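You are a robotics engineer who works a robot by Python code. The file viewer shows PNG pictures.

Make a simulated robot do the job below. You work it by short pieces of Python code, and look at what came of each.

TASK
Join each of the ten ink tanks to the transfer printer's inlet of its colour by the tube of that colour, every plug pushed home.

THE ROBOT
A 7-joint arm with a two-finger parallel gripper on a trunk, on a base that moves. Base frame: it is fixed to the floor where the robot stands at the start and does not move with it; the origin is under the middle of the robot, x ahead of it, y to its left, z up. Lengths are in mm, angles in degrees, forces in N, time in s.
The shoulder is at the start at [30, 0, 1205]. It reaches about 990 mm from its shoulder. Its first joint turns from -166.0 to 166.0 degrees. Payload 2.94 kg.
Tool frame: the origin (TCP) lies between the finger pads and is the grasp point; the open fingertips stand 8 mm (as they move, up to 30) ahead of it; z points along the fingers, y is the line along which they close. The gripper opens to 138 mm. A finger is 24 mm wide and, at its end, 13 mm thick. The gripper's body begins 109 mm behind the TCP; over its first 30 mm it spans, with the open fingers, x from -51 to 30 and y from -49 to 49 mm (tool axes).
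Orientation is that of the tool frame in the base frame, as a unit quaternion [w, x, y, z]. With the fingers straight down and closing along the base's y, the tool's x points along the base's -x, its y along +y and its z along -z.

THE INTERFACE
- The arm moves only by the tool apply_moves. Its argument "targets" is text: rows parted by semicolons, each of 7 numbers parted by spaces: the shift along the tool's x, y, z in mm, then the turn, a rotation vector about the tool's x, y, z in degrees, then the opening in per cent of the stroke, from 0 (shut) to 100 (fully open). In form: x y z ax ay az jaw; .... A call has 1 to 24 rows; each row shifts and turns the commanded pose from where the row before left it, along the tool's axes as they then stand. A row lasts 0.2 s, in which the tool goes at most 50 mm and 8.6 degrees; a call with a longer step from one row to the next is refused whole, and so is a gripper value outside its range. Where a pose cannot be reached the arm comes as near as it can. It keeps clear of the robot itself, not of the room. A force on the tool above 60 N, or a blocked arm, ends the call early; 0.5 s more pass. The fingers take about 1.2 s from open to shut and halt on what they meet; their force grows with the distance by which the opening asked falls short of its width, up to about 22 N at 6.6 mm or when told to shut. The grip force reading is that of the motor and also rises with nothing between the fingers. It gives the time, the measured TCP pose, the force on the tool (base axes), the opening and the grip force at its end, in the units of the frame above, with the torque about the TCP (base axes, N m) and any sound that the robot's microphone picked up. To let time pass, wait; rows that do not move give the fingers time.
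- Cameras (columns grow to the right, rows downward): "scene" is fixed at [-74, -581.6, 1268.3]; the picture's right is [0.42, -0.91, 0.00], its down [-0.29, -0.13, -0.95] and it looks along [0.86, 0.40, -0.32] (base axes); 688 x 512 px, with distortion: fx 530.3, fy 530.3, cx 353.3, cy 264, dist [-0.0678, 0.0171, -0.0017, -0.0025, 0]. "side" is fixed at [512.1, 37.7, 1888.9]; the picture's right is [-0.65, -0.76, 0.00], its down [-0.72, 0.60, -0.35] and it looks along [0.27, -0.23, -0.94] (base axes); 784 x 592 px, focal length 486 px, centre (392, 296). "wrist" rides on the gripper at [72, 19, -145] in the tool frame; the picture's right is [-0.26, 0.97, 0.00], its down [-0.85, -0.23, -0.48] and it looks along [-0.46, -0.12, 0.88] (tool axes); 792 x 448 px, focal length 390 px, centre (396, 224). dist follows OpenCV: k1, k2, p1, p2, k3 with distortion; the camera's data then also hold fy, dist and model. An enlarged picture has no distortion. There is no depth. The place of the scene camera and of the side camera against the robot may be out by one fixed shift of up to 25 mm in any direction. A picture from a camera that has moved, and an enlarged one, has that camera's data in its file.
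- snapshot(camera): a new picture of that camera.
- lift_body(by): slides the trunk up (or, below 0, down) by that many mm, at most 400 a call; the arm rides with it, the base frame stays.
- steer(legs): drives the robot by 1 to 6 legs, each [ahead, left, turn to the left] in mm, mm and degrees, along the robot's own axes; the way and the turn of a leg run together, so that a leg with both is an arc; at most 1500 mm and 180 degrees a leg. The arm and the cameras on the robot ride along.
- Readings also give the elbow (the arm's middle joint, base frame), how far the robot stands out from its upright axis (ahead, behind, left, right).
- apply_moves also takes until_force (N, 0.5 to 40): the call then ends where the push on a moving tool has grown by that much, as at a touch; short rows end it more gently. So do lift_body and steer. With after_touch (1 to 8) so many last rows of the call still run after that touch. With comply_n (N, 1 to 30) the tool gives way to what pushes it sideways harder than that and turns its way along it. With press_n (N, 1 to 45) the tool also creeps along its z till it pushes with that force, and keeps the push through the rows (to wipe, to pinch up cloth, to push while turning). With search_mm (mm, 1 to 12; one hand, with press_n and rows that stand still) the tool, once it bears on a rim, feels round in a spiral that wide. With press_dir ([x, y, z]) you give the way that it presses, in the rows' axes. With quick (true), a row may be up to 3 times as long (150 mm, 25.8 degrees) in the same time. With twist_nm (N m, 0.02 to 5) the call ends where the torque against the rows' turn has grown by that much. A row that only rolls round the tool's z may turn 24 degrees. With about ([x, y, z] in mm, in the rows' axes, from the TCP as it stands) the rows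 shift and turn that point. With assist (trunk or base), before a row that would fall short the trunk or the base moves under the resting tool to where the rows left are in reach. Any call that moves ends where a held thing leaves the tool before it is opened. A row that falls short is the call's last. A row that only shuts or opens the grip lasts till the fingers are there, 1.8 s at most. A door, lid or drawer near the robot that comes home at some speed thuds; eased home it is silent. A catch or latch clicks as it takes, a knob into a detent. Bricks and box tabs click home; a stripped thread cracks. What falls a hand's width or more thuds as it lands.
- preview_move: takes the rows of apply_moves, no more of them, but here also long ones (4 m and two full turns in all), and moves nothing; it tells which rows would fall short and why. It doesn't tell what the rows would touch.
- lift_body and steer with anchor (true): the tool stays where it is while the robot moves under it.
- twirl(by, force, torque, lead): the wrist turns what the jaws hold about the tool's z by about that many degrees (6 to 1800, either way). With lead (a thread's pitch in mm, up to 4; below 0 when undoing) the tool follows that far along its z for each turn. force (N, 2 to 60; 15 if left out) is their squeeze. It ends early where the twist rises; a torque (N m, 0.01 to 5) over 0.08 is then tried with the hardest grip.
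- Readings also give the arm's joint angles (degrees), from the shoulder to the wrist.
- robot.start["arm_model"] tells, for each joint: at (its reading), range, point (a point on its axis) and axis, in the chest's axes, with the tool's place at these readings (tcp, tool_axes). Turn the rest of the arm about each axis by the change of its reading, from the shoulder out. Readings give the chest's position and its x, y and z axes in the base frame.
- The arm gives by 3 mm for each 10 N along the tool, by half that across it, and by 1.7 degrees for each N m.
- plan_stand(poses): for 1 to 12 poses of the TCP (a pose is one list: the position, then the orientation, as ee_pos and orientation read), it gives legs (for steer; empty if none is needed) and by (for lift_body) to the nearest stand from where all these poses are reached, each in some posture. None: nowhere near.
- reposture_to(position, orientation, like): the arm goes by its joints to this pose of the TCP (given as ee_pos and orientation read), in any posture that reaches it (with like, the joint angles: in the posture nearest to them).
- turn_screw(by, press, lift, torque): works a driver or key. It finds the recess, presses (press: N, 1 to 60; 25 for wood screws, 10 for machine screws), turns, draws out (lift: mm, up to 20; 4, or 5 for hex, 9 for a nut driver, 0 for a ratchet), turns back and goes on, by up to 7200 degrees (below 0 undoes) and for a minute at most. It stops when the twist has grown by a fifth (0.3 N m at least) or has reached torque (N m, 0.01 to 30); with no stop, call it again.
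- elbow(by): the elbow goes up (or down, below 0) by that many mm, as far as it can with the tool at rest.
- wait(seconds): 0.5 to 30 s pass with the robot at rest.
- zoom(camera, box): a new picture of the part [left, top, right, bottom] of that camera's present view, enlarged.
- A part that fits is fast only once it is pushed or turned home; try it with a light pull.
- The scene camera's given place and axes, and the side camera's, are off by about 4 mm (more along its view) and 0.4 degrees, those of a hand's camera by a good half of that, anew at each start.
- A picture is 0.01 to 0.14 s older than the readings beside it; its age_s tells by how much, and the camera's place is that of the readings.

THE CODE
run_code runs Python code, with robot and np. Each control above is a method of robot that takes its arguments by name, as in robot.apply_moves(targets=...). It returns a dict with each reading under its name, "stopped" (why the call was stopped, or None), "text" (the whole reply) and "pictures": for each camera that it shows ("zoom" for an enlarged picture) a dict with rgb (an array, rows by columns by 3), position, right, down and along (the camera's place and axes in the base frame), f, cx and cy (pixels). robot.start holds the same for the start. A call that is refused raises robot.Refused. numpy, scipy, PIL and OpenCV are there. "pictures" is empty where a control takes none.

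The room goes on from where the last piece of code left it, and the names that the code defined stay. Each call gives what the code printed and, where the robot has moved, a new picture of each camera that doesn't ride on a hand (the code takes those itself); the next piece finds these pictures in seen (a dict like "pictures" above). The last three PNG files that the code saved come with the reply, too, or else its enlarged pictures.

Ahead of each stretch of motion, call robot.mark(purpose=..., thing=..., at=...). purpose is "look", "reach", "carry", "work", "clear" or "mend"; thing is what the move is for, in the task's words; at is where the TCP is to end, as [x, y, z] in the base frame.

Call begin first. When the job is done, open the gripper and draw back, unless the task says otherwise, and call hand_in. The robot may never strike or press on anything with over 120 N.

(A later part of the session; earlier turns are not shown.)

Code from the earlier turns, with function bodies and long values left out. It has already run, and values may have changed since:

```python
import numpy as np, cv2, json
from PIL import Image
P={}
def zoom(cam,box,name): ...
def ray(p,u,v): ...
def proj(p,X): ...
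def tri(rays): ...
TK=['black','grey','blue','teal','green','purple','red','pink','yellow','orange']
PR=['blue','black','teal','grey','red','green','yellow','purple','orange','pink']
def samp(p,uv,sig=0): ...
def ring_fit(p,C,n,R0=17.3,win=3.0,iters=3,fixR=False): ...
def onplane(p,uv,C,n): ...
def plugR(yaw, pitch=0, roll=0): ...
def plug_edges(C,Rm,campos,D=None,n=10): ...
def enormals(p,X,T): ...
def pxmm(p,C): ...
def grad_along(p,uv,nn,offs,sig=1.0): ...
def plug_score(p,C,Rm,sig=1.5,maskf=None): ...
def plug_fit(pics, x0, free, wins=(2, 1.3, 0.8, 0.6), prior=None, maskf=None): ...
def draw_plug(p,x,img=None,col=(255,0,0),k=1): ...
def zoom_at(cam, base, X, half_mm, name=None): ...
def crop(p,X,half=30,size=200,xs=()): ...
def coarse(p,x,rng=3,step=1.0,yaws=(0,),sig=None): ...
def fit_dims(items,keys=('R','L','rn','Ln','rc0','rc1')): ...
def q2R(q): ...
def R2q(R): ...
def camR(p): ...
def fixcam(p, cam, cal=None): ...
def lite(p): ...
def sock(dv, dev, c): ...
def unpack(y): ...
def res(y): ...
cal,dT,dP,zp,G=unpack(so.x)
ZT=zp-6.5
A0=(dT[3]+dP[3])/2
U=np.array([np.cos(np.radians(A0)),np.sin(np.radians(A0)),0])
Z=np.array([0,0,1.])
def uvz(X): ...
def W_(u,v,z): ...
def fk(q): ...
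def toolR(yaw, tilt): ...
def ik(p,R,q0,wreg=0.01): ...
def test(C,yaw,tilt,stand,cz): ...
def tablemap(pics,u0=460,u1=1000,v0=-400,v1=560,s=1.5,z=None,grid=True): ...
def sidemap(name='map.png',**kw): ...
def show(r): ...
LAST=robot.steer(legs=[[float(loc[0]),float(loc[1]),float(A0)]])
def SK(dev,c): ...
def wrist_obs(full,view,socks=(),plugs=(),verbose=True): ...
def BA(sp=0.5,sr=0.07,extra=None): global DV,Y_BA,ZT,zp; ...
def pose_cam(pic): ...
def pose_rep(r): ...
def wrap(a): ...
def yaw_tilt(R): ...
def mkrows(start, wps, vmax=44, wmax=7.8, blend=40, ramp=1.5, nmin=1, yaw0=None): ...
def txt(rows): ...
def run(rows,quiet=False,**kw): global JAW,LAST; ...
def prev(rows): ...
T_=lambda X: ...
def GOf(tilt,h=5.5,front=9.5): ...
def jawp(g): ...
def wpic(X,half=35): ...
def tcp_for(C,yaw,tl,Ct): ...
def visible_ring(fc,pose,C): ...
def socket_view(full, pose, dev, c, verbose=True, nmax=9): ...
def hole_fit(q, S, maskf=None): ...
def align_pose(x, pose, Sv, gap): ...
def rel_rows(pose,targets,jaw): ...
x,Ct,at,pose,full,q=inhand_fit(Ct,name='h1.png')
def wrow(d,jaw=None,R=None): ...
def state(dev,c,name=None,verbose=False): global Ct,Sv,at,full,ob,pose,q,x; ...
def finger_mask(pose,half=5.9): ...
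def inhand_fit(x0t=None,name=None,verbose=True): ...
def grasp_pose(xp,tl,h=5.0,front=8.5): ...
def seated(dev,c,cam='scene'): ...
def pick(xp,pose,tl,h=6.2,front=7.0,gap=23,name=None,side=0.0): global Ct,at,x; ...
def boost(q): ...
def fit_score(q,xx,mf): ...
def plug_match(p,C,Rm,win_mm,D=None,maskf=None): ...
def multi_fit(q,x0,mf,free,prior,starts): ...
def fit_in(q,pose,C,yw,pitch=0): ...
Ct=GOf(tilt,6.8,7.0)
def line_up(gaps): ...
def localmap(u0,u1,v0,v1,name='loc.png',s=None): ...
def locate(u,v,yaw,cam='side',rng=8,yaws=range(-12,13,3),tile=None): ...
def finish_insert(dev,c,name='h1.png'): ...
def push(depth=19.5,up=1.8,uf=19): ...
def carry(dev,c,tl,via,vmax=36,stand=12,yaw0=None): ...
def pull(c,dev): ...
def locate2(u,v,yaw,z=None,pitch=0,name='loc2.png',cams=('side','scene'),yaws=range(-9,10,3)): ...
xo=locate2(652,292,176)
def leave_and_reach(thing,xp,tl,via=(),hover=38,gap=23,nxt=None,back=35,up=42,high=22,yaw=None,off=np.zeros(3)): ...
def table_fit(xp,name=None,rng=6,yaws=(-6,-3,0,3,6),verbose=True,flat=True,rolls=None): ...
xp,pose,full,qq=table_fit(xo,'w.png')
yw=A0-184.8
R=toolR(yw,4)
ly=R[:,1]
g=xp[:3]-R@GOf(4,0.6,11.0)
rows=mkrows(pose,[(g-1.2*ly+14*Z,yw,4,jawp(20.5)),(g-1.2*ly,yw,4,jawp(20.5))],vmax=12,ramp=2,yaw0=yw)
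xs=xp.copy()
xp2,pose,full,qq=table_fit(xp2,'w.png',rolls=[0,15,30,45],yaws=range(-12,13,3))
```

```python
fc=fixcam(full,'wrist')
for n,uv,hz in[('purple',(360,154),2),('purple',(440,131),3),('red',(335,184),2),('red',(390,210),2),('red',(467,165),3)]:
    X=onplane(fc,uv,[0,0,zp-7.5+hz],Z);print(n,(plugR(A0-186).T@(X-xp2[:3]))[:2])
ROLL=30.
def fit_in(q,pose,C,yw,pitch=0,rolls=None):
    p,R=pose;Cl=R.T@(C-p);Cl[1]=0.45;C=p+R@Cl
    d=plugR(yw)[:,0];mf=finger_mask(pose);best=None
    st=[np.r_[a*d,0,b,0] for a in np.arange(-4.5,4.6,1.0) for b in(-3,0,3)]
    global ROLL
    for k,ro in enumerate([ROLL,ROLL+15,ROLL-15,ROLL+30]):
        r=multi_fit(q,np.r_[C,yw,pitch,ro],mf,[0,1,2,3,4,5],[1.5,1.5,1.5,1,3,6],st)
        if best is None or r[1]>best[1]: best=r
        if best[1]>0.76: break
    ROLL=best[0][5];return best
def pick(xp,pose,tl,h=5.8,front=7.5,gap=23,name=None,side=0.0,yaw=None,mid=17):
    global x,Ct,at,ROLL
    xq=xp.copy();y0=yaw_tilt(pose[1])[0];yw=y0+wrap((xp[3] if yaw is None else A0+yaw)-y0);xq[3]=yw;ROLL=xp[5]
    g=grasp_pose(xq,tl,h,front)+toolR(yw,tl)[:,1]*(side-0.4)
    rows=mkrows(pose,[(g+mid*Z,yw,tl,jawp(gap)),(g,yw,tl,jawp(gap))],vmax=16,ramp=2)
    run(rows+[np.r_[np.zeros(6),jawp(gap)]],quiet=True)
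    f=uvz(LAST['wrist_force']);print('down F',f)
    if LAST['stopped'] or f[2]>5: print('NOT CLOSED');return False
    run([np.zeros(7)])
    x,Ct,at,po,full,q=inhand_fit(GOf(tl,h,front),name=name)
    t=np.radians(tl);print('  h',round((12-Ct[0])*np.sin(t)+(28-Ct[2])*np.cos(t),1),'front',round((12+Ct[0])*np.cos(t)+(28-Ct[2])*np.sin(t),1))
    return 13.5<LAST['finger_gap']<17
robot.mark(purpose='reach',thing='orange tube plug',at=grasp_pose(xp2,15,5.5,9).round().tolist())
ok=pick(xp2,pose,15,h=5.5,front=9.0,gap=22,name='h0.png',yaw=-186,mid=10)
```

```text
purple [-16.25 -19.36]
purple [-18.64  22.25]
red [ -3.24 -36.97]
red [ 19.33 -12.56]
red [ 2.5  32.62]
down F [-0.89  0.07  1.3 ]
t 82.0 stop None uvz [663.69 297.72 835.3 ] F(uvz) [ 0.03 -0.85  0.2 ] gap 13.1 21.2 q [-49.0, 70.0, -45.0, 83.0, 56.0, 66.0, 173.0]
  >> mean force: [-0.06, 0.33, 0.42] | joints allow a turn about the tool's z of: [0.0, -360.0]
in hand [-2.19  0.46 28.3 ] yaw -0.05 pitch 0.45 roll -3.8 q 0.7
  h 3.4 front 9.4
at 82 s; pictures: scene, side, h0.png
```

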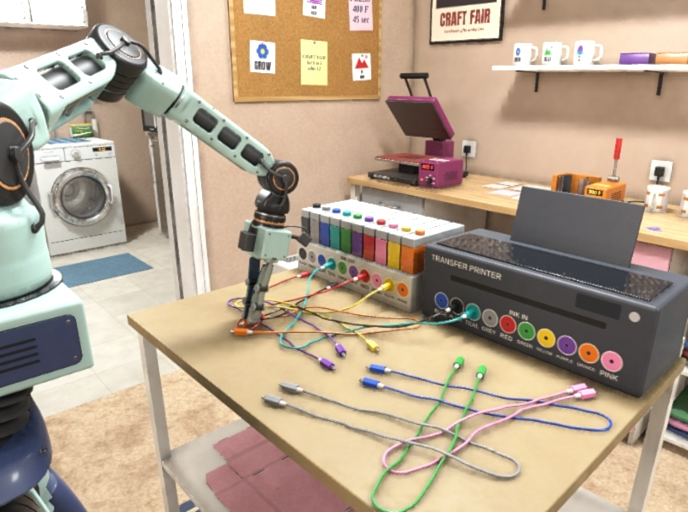

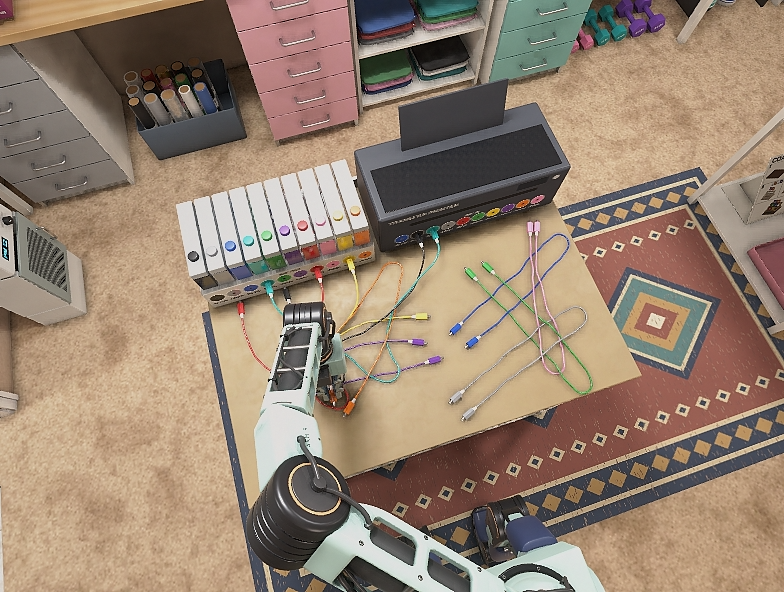

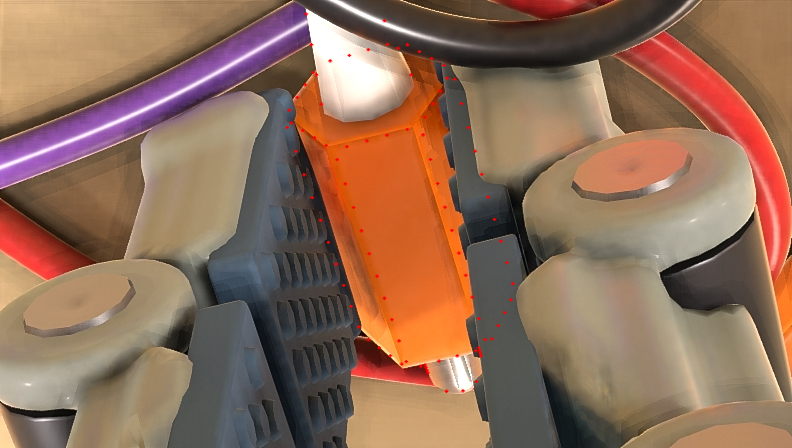

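```python
def carry(dev,c,tl,via,vmax=36,stand=12,yaw0=None,wmax=8.3):
    S=SK(dev,c);nm='%s tube plug to the %s'%(c,c+' ink tank outlet' if dev=='T' else "printer's "+c+' inlet')
    robot.mark(purpose='carry',thing=nm,at=tcp_for(S-13.5*U,A0,tl,Ct).round().tolist())
    wps=[(tcp_for(W_(*v[:3]),A0+v[3],tl,Ct),A0+v[3],tl,0) for v in via]+[(tcp_for(S-(22.5+stand)*U-1.0*Z,A0,tl,Ct),A0,tl,0)]
    rows=mkrows(pose_rep(LAST),wps,vmax=vmax,ramp=2,yaw0=yaw0,wmax=wmax);pv=prev(rows)
    if pv!='every row is in reach': print(pv);return False
    if len(rows)>24:
        k=max(3,len(rows)-24);run(rows[:k],quiet=True);rows=rows[k:]
        if LAST['stopped']: return False
    run(rows,quiet=True);show(LAST)
    return not LAST['stopped']
tilt=16
if carry('T','orange',tilt,[(644,299,838,-184),(640,255,868,-145),(700,180,880,-80),(810,140,880,-20),(885,138,860,0)],yaw0=A0-186):
    e=state('T','orange','h1.png');Image.fromarray(full['rgb']).save('w.png')
```

```text
t 88.2 stop None uvz [895.07 140.06 877.4 ] F(uvz) [-0.35  0.07 -0.5 ] gap 13.1 21.9 q [-6.0, 62.0, -3.0, 69.0, 3.0, 33.0, 3.0]
  >> joints allow a turn about the tool's z of: [200.0, -210.0]
in hand [-1.72  0.52 27.38] yaw -0.94 pitch 0.96 roll 2.0 q 0.8
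  tip-socket [-10.78   1.93   1.09] centre-socket [-33.27   2.32   0.71] yaw -1.0 pitch 1.0 tilt 16.3 nrings 6
at 89 s; pictures: scene, side, h1.png, w.png
```

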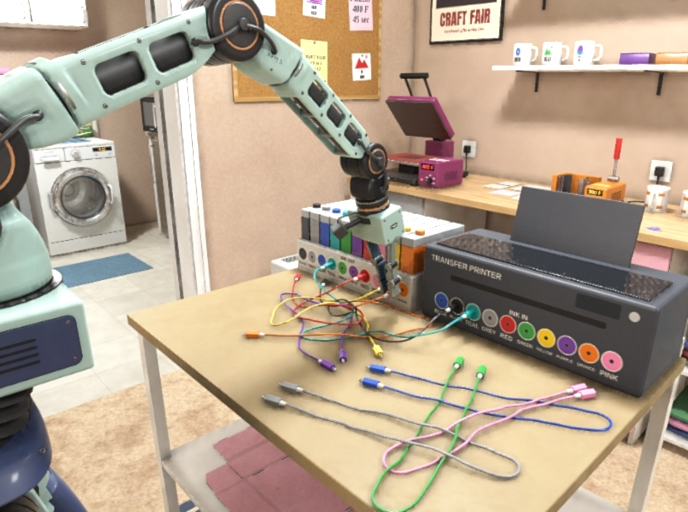

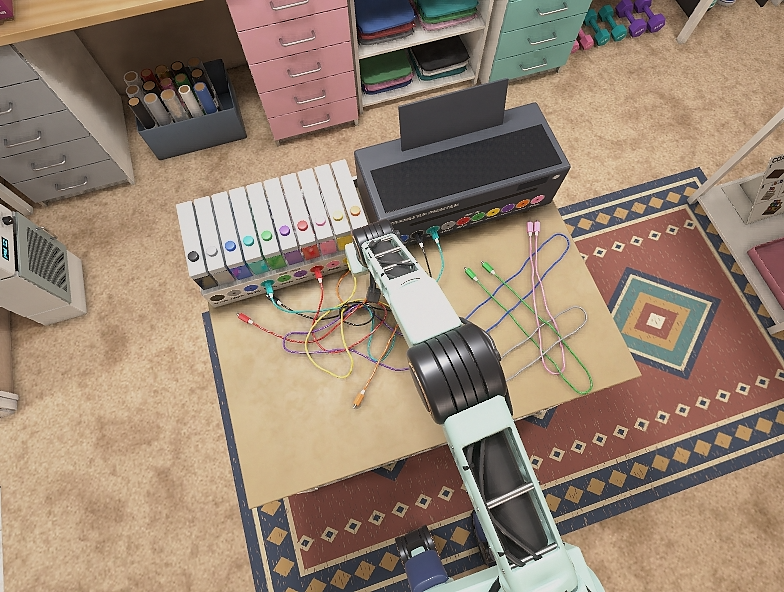

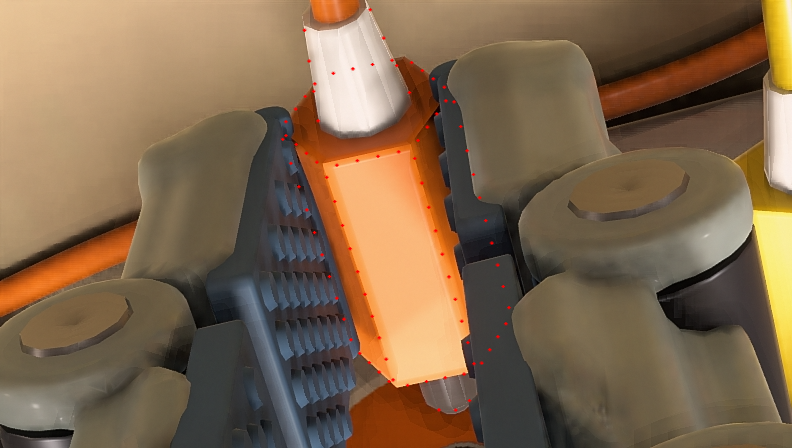

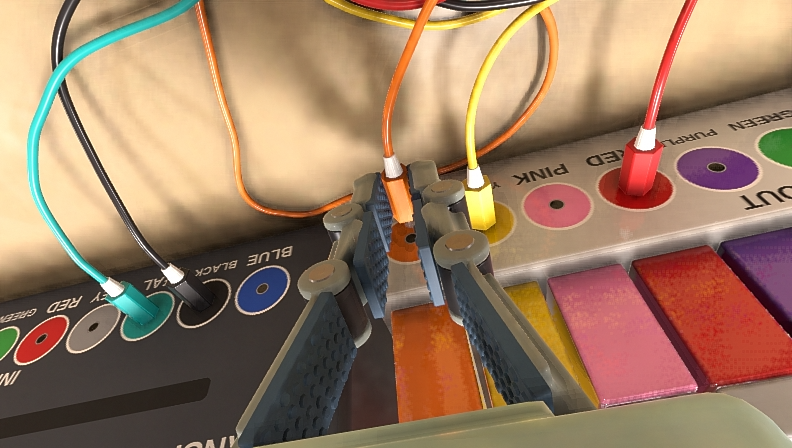

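```python
print(finish_insert('T','orange'))
MP=sidemap(s=1.3)
z=zoom_at('scene',fixcam(P['scene0'],'scene'),W_(800,230,ZT),130);Image.fromarray(z['rgb']).save('s.png')
```

```text
in hand [-1.53  0.47 27.16] yaw -0.95 pitch 0.71 roll 1.9 q 0.84
  tip-socket [-11.01   1.93   1.22] centre-socket [-33.5    2.34   0.94] yaw -1.0 pitch 0.7 tilt 16.3 nrings 6
in hand [-1.51  0.58 27.16] yaw -0.59 pitch 1.07 roll 1.9 q 0.79
  tip-socket [-1.32  0.29 -1.11] centre-socket [-23.81   0.13  -1.53] yaw 0.4 pitch 1.1 tilt 15.2 nrings 6
t 92.3 stop None uvz [916.56 137.18 876.9 ] F(uvz) [-18.82  -1.     2.1 ] gap 13.1 22.4 q [-5.0, 69.0, -3.0, 55.0, 3.0, 44.0, 2.0]
  >> joints allow a turn about the tool's z of: [190.0, -200.0] | heard: snap
in hand [-0.57  0.35 27.81] yaw -1.0 pitch -4.24 roll 1.5 q 0.76
  tip-socket [ 8.09 -0.26 -1.95] centre-socket [-14.35   0.    -0.29] yaw -0.7 pitch -4.2 tilt 12.9 nrings 6
t 93.4 stop None uvz [916.28 137.6  877.7 ] F(uvz) [ 6.57  0.85 -4.8 ] gap 13.1 21.9 q [-6.0, 66.0, -3.0, 60.0, 3.0, 39.0, 2.0]
  >> mean force: [6.89, -2.1, -4.16] | joints allow a turn about the tool's z of: [190.0, -200.0]
pull holds 6.6
True
at 93 s; pictures: scene, side, h1.png, map.png, s.png
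```

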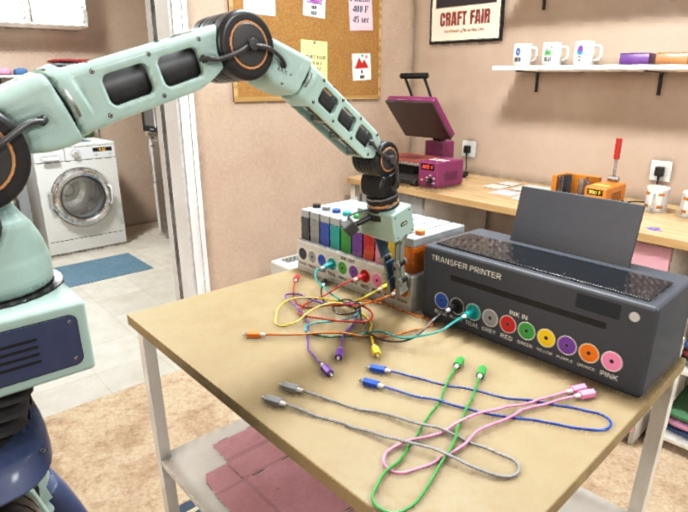

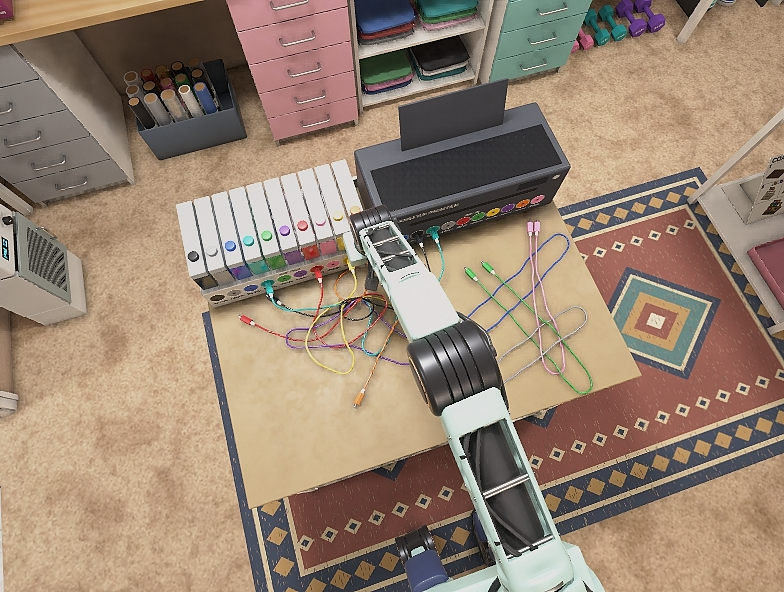

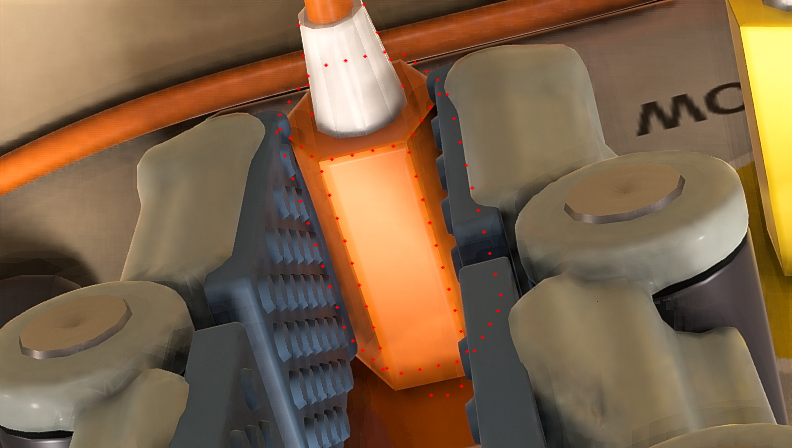

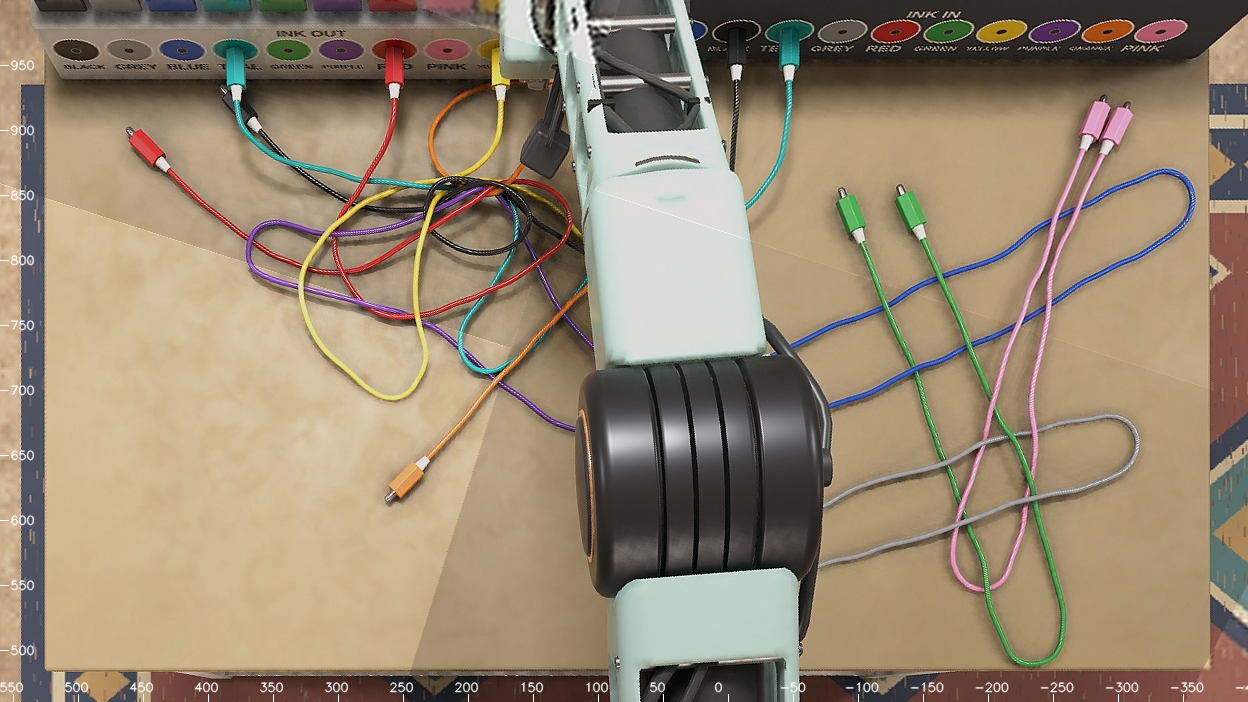

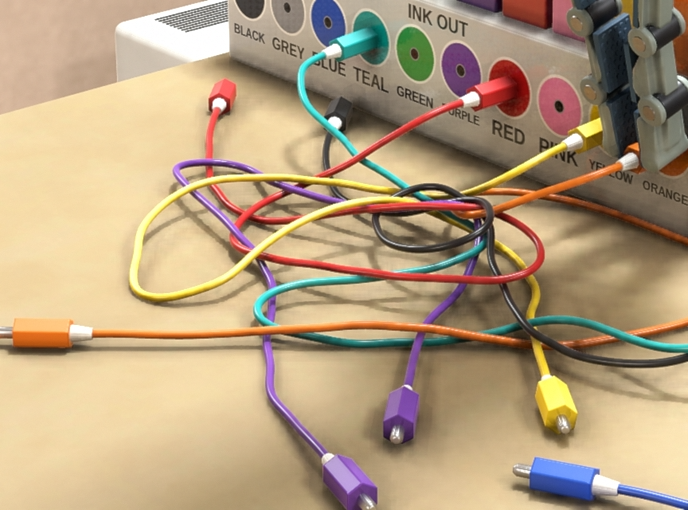

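```python
xp=locate(836,-138,24.4);tilt=23
leave_and_reach('orange tube plug',xp,tilt,via=[(W_(850,20,925),A0+10,20,jawp(23))],nxt='green tube plug',back=22,up=45)
xp,pose,full,qq=table_fit(xp,'w.png')
if qq>0.7 and pick(xp,pose,tilt) and carry('P','green',tilt-x[4],[(842,-138,842,22),(885,-148,853,5)]):
    print(finish_insert('P','green'))
MP=sidemap(s=1.3)
```

```text
located [ 836.08 -139.14  808.02] yaw 24.5 roll 30 q 0.66
t 97.3 stop None uvz [ 819.65 -144.77  872.1 ] F(uvz) [0.83 0.34 0.3 ] gap 23.3 0.0 q [42.0, 62.0, 22.0, 76.0, -2.0, 31.0, -56.0]
  >> joints allow a turn about the tool's z of: [270.0, -150.0]
view shift [-0.37 -0.76  0.2 ] 2 | plug [ 835.5  -139.27  808.22] yaw 24.2 pitch 0.2 roll 30.4 q 0.82 | free [ 834.76 -139.5   809.13] pitch -0.2 q 0.83
down F [-0.09 -0.58 -0.5 ]
t 99.4 stop None uvz [ 821.18 -144.79  832.3 ] F(uvz) [-0.43  0.8   0.6 ] gap 15.1 22.2 q [41.0, 67.0, 22.0, 75.0, -2.0, 27.0, -57.0]
  >> mean force: [-0.27, -0.11, -0.28] | joints allow a turn about the tool's z of: [270.0, -150.0]
in hand [-2.29  0.62 26.02] yaw -0.63 pitch -1.17 roll 30.1 q 0.82
  h 7.4 front 9.7
t 101.2 stop None uvz [ 905.54 -154.27  872.9 ] F(uvz) [-0.24 -0.21  0.  ] gap 15.1 21.5 q [26.0, 67.0, 8.0, 62.0, 5.0, 29.0, -28.0]
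  >> joints allow a turn about the tool's z of: [230.0, -180.0]
in hand [-2.61  0.55 26.72] yaw -0.38 pitch 0.94 roll 30.0 q 0.76
  tip-socket [-9.49 -1.31 -0.7 ] centre-socket [-31.99  -1.04  -1.07] yaw -0.7 pitch 0.9 tilt 24.6 nrings 5
in hand [-2.76  0.47 27.21] yaw -0.51 pitch 0.52 roll 30.4 q 0.73
  tip-socket [-2.01 -0.66 -0.09] centre-socket [-24.51  -0.56  -0.3 ] yaw -0.3 pitch 0.5 tilt 23.6 nrings 6
t 104.5 stop None uvz [ 927.23 -152.64  874.  ] F(uvz) [-14.84   0.09   0.2 ] gap 15.1 21.8 q [24.0, 74.0, 7.0, 47.0, 4.0, 40.0, -26.0]
  >> joints allow a turn about the tool's z of: [220.0, -160.0] | heard: snap
in hand [ 0.14  0.5  25.06] yaw -0.43 pitch 0.84 roll 29.8 q 0.83
  tip-socket [8.51 0.18 0.97] centre-socket [-13.99   0.03   0.64] yaw 0.4 pitch 0.8 tilt 21.9 nrings 6
t 105.5 stop None uvz [ 926.66 -153.09  876.6 ] F(uvz) [ 7.93 -1.95 -2.  ] gap 15.1 22.2 q [25.0, 71.0, 8.0, 52.0, 4.0, 35.0, -28.0]
  >> mean force: [5.94, -5.33, -2.83] | joints allow a turn about the tool's z of: [220.0, -170.0]
pull holds 7.9
True
at 106 s; pictures: scene, side, w.png, h1.png, map.png
```

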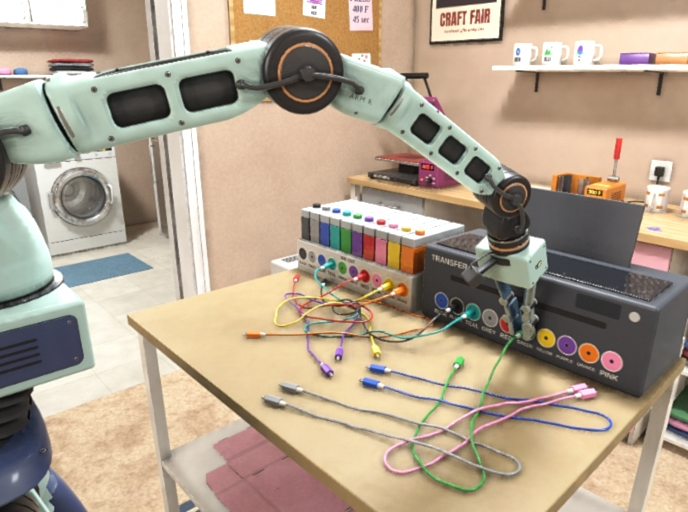

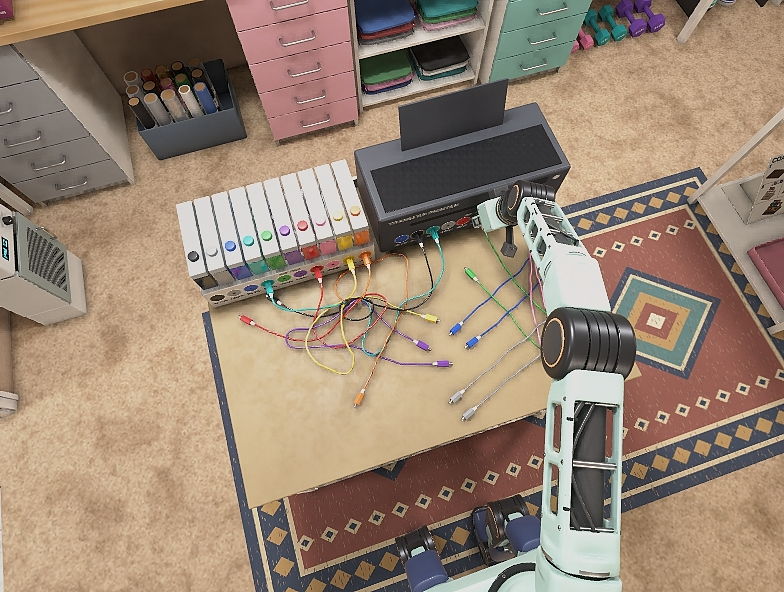

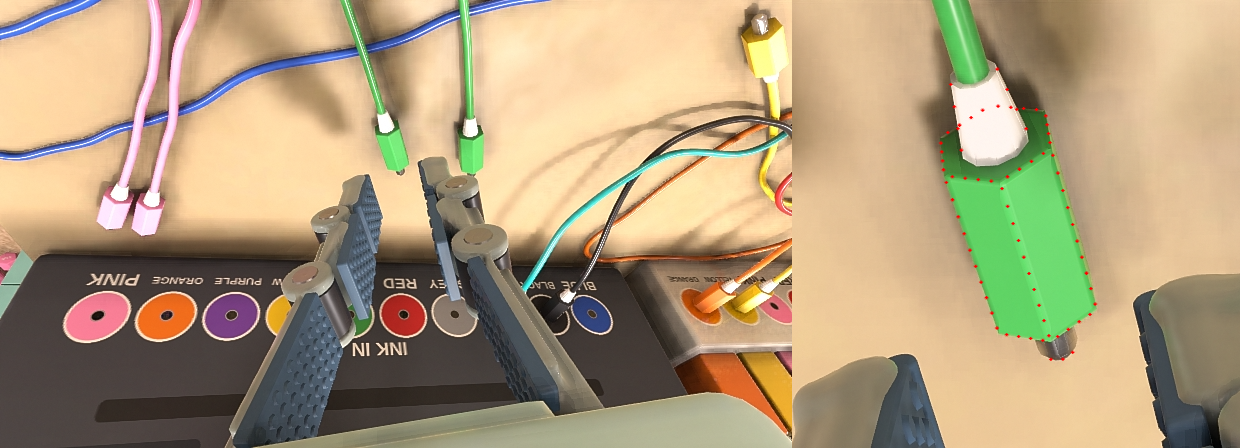

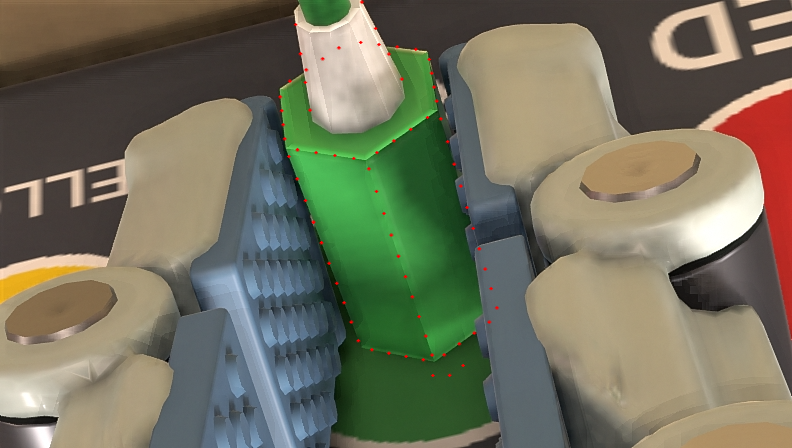

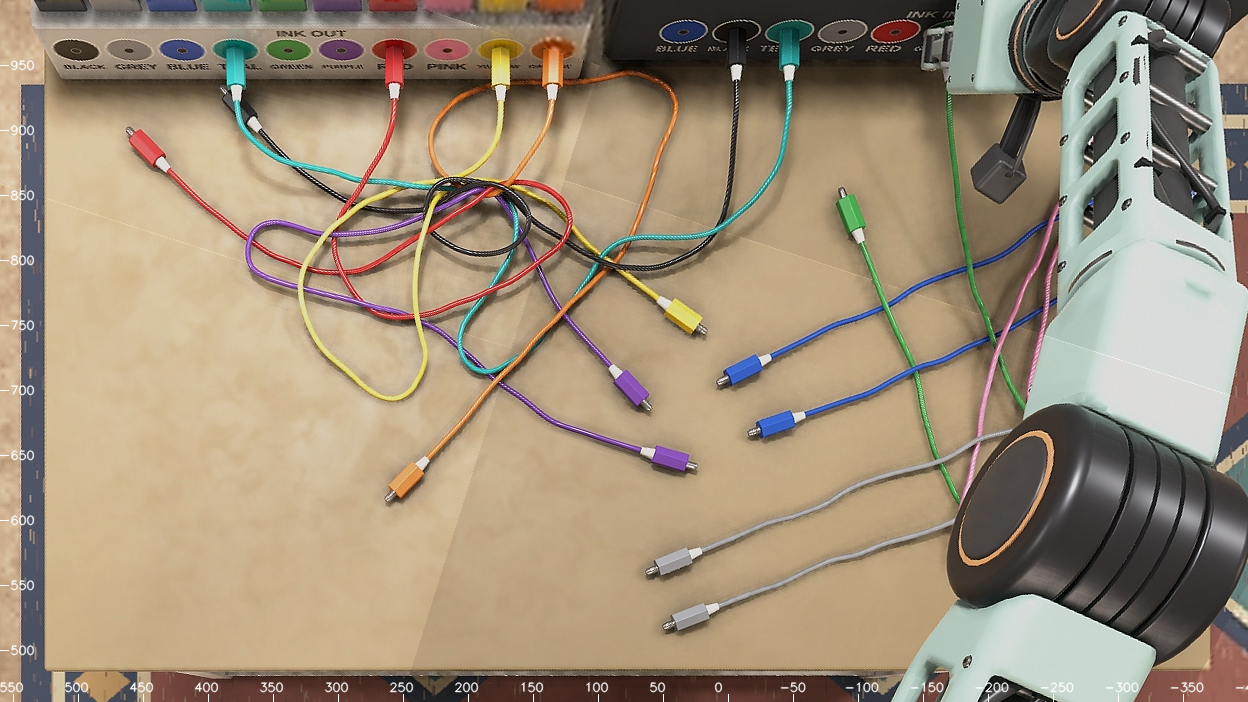

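```python
xp=locate(714,-10,116);tilt=21
leave_and_reach('green tube plug',xp,tilt,via=[(W_(800,-90,915),A0+55,22,jawp(23))],nxt='blue tube plug')
xp,pose,full,qq=table_fit(xp,'w.png')
if qq>0.7 and pick(xp,pose,tilt,front=7.0) and carry('P','blue',tilt-x[4],[(718,-4,845,112),(790,32,888,60),(885,43,872,5)]):
    print(finish_insert('P','blue'))
MP=sidemap(s=1.3)
```

```text
located [714.19 -10.66 808.02] yaw 116.4 roll 28 q 0.71
t 110.8 stop None uvz [714.41 -21.86 872.9 ] F(uvz) [-0.81 -0.66  0.9 ] gap 22.8 0.0 q [42.0, 66.0, 37.0, 76.0, -22.0, 62.0, -122.0]
  >> joints allow a turn about the tool's z of: [340.0, -70.0]
view shift [-0.32 -0.01 -0.07] 3 | plug [712.97 -10.69 807.95] yaw 116.2 pitch 0.1 roll 30.8 q 0.84 | free [713.22 -11.45 808.93] pitch -0.2 q 0.86
down F [ 0.34 -0.29  0.1 ]
t 112.7 stop None uvz [719.49 -25.29 831.9 ] F(uvz) [ 0.45 -0.03 -0.6 ] gap 15.0 21.9 q [41.0, 71.0, 36.0, 74.0, -23.0, 59.0, -123.0]
  >> mean force: [0.27, 0.16, 0.14] | joints allow a turn about the tool's z of: [340.0, -60.0]
in hand [-4.07  0.66 26.54] yaw 0.74 pitch -0.25 roll 32.3 q 0.82
  h 7.1 front 7.9
t 116.6 stop None uvz [904.1   43.71 872.3 ] F(uvz) [-0.61 -0.36  0.1 ] gap 15.0 22.2 q [2.0, 62.0, -3.0, 73.0, 9.0, 25.0, -11.0]
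  >> joints allow a turn about the tool's z of: [220.0, -200.0]
in hand [-3.67  0.78 25.89] yaw 1.18 pitch -0.15 roll 30.1 q 0.84
  tip-socket [-10.39   2.32  -1.69] centre-socket [-32.88   1.79  -1.63] yaw 1.3 pitch -0.1 tilt 21.3 nrings 6
in hand [-3.64  0.8  25.82] yaw 1.18 pitch -0.12 roll 30.0 q 0.84
  tip-socket [-2.13 -0.61 -0.46] centre-socket [-24.63  -0.62  -0.42] yaw 0.0 pitch -0.1 tilt 21.4 nrings 6
t 119.8 stop None uvz [926.17  43.12 875.1 ] F(uvz) [-15.61  -0.66  -0.1 ] gap 15.0 22.1 q [1.0, 66.0, -5.0, 63.0, 9.0, 32.0, -8.0]
  >> joints allow a turn about the tool's z of: [210.0, -200.0] | heard: snap
in hand [-1.5   0.64 24.69] yaw 0.66 pitch 0.33 roll 29.6 q 0.84
  tip-socket [8.42 0.28 1.16] centre-socket [-14.08   0.5    1.03] yaw -0.5 pitch 0.3 tilt 20.1 nrings 6
t 121.0 stop None uvz [926.6   42.86 874.2 ] F(uvz) [ 6.52 -2.74 -3.4 ] gap 15.0 22.1 q [1.0, 64.0, -5.0, 67.0, 9.0, 28.0, -9.0]
  >> mean force: [4.52, -4.68, -3.3] | joints allow a turn about the tool's z of: [210.0, -200.0]
pull holds 6.5
True
at 121 s; pictures: scene, side, w.png, h1.png, map.png
```

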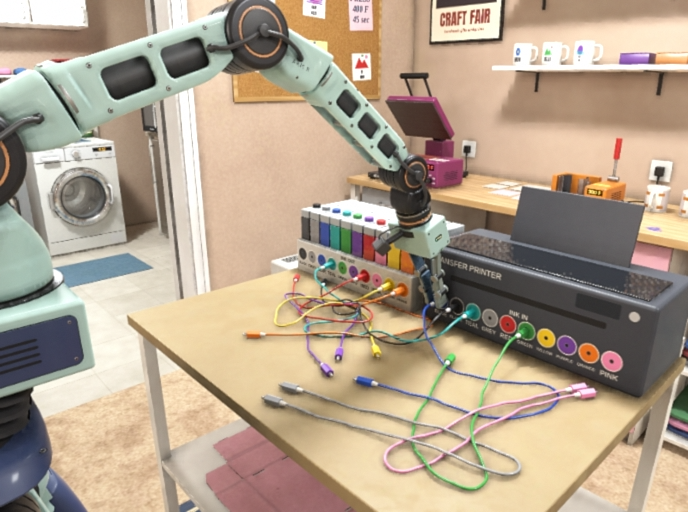

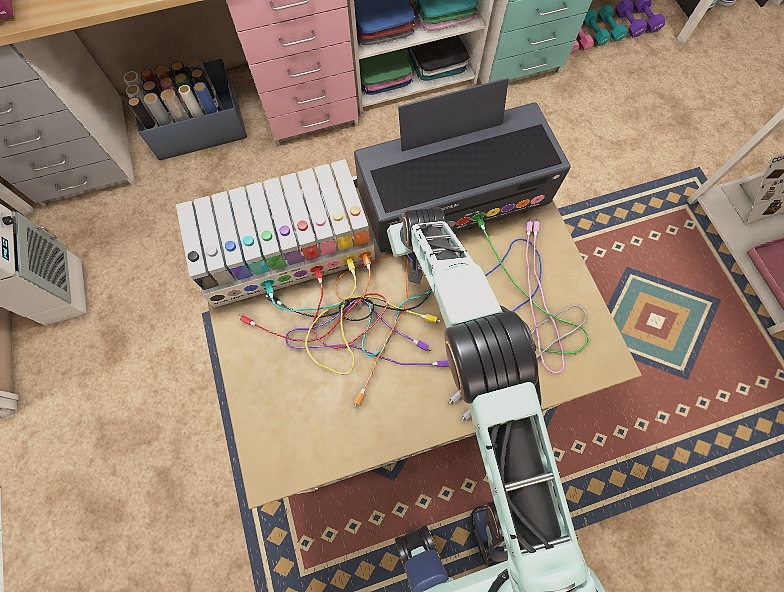

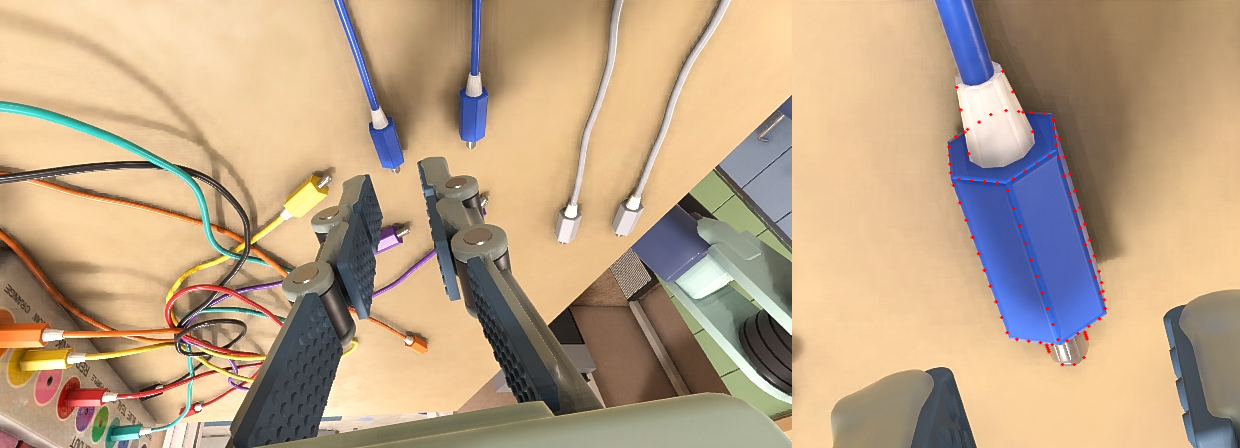

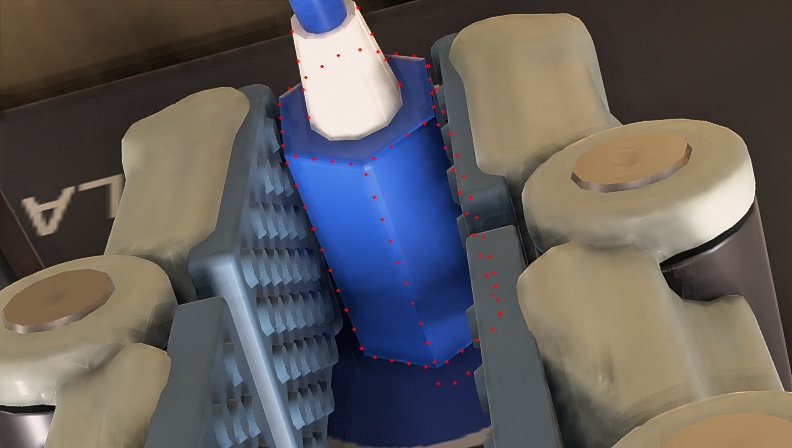

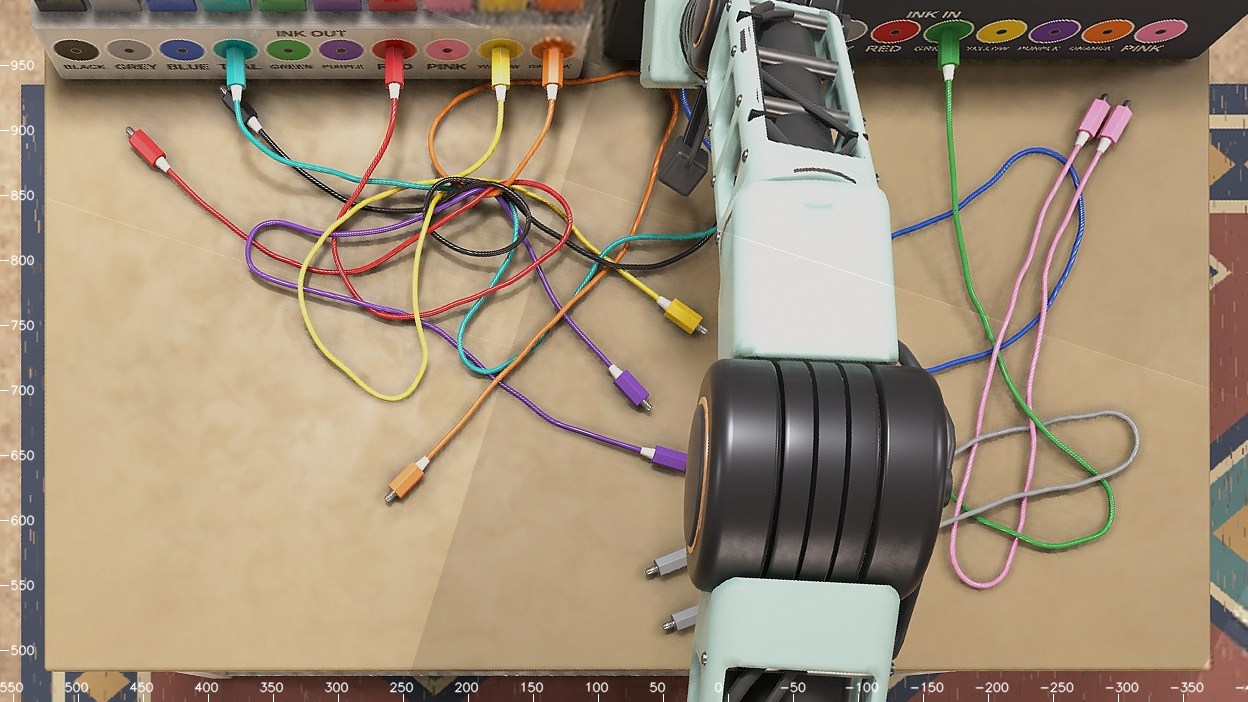

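```python
xp=locate2(757,35,-125,cams=('side',),name=None);tilt=26
leave_and_reach('blue tube plug',xp,tilt,via=[(W_(830,40,920),A0-55,24,jawp(23))],nxt='yellow tube plug')
xp,pose,full,qq=table_fit(xp,'w.png')
if qq>0.7 and pick(xp,pose,tilt,front=7.0) and carry('P','yellow',tilt-x[4],[(755,28,845,-120),(780,-50,885,-85),(850,-150,890,-40),(900,-190,868,-3)]):
    e=state('P','yellow','h1.png')
MP=sidemap(s=1.3)
```

```text
located [755.73  35.14 808.02] yaw -125.1 pitch 0.0 roll 19 q 0.85
t 126.5 stop None uvz [760.89  46.52 873.5 ] F(uvz) [ 0.43 -0.26  0.9 ] gap 23.0 0.1 q [-29.0, 77.0, -51.0, 64.0, 32.0, 71.0, 113.0]
  >> joints allow a turn about the tool's z of: [70.0, -320.0]
view shift [0. 0. 0.] 0 | plug [754.26  34.45 808.02] yaw -125.1 pitch -1.0 roll 19.4 q 0.74 | free [757.21  38.03 812.97] pitch -2.9 q 0.83
down F [-0.71  0.68 -0.4 ]
t 128.5 stop None uvz [764.45  49.17 834.6 ] F(uvz) [ 1.2  -1.35  2.2 ] gap 13.5 21.3 q [-28.0, 82.0, -49.0, 60.0, 32.0, 70.0, 115.0]
  >> mean force: [-0.16, 0.18, 0.99] | joints allow a turn about the tool's z of: [60.0, -320.0]
in hand [-3.77  1.54 29.48] yaw 4.11 pitch 1.4 roll 21.2 q 0.75
  h 5.6 front 6.8
at 129 s; pictures: scene, side, w.png, map.png
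```

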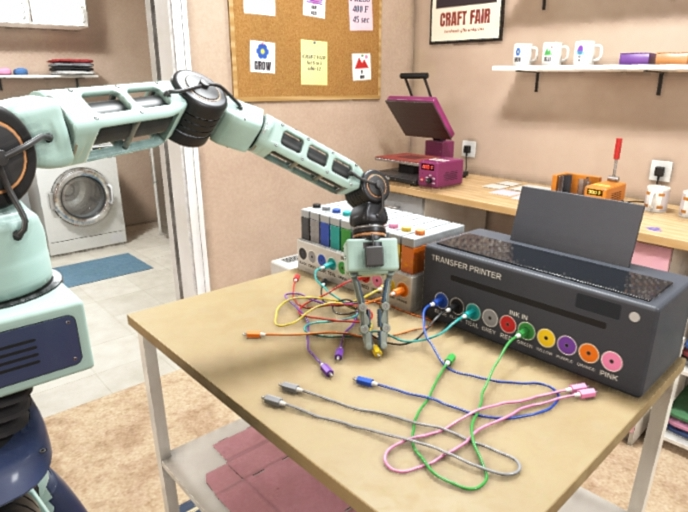

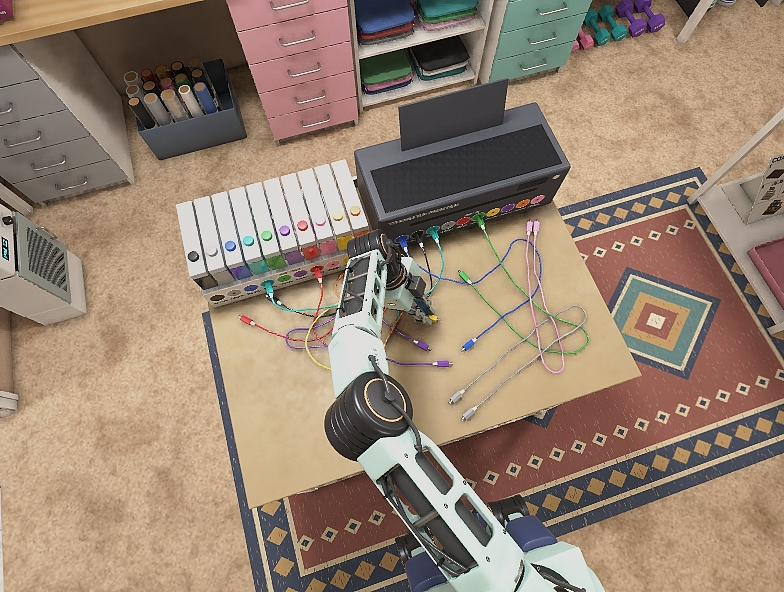

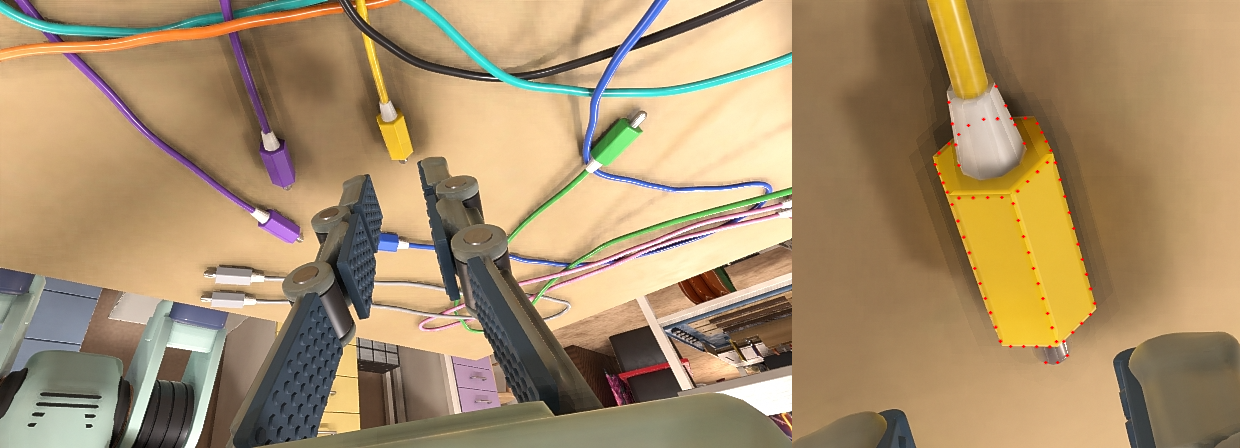

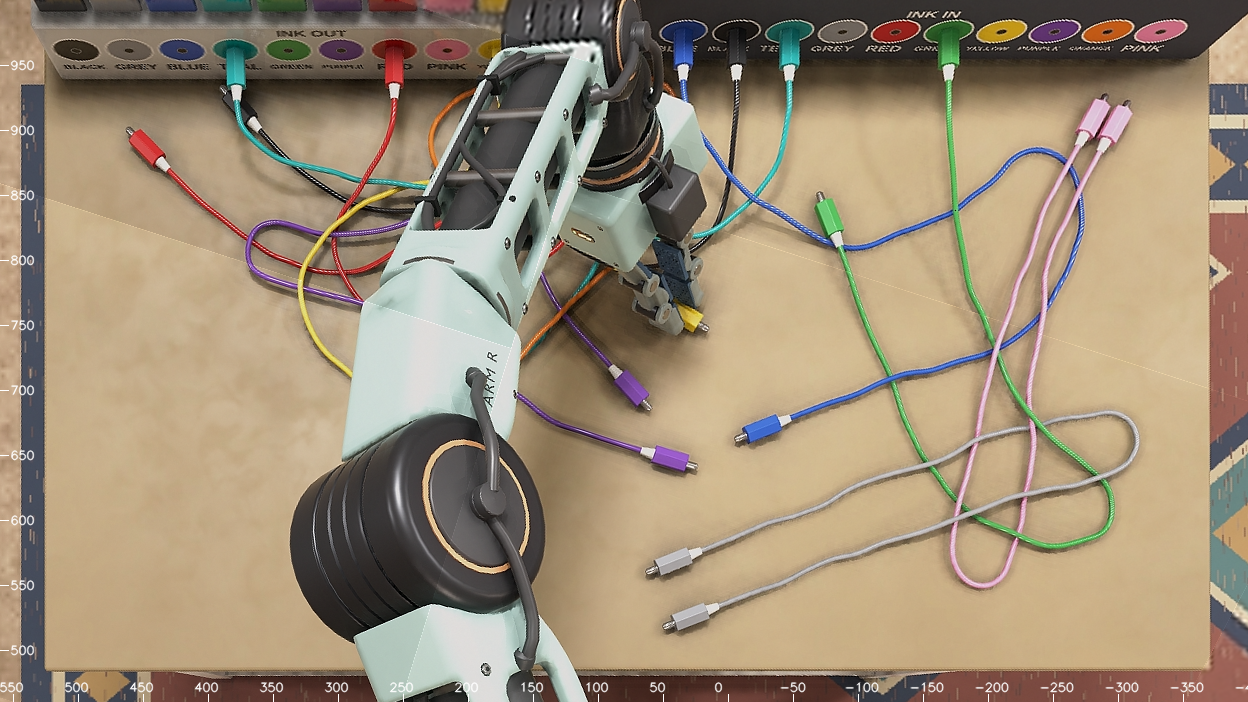

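```python
x,Ct,at,pose,full,q=inhand_fit(Ct,name='h0.png')
z=fixcam(zoom_at('scene',fixcam(P['scene0'],'scene'),x[:3],30),'scene');Image.fromarray(crop(z,x[:3]+10*Z,35,500)).save('s.png')
print(uvz(x[:3]))
```

```text
in hand [-2.87  1.37 28.58] yaw 3.23 pitch 0.25 roll 70.1 q 0.73
[758.35  35.76 810.38]
at 129 s; pictures: h0.png, s.png
```

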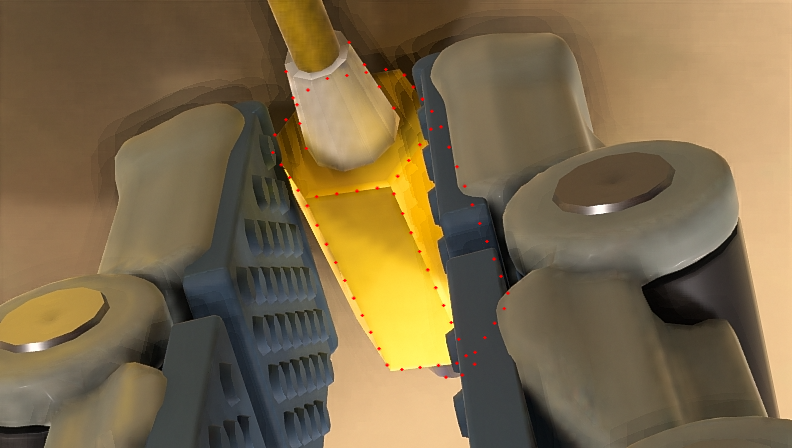

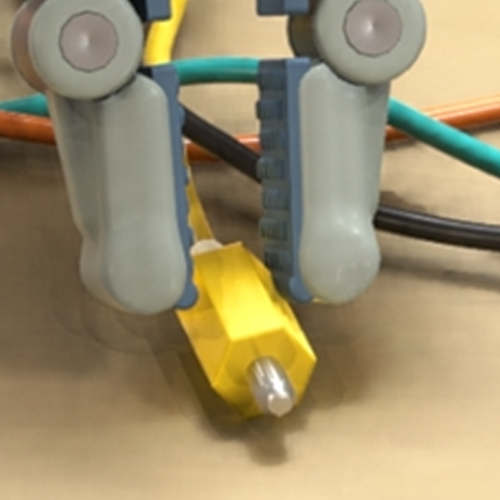

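```python
robot.mark(purpose='mend',thing='shallow grip on the yellow tube plug',at=(pose[0]-2*Z).round().tolist())
d=plugR(x[3])[:,0];ly=pose[1][:,1]
run([wrow(0*Z,jawp(20)),wrow(-2.0*Z+1.5*d+0.7*ly,jawp(20)),wrow(0*Z,jawp(20)),wrow(0*Z,0)])
x,Ct,at,pose,full,q=inhand_fit(Ct+pose[1].T@(2*Z-1.5*d),name='h0.png')
t=np.radians(26);print('  h',round((12-Ct[0])*np.sin(t)+(28-Ct[2])*np.cos(t),1),'front',round((12+Ct[0])*np.cos(t)+(28-Ct[2])*np.sin(t),1))
z=fixcam(zoom_at('scene',fixcam(P['scene0'],'scene'),x[:3],30),'scene');Image.fromarray(crop(z,x[:3]+10*Z,35,500)).save('s.png')
```

```text
t 129.9 stop None uvz [764.65  48.16 831.2 ] F(uvz) [ 0.56 -0.31  0.8 ] gap 13.2 21.7 q [-28.0, 82.0, -49.0, 60.0, 33.0, 70.0, 115.0]
  >> mean force: [-0.06, -0.06, 0.31] | joints allow a turn about the tool's z of: [60.0, -320.0]
in hand [-2.84  0.75 25.21] yaw 0.53 pitch -1.05 roll 61.9 q 0.83
  h 9.0 front 9.5
at 130 s; pictures: scene, side, h0.png, s.png
```

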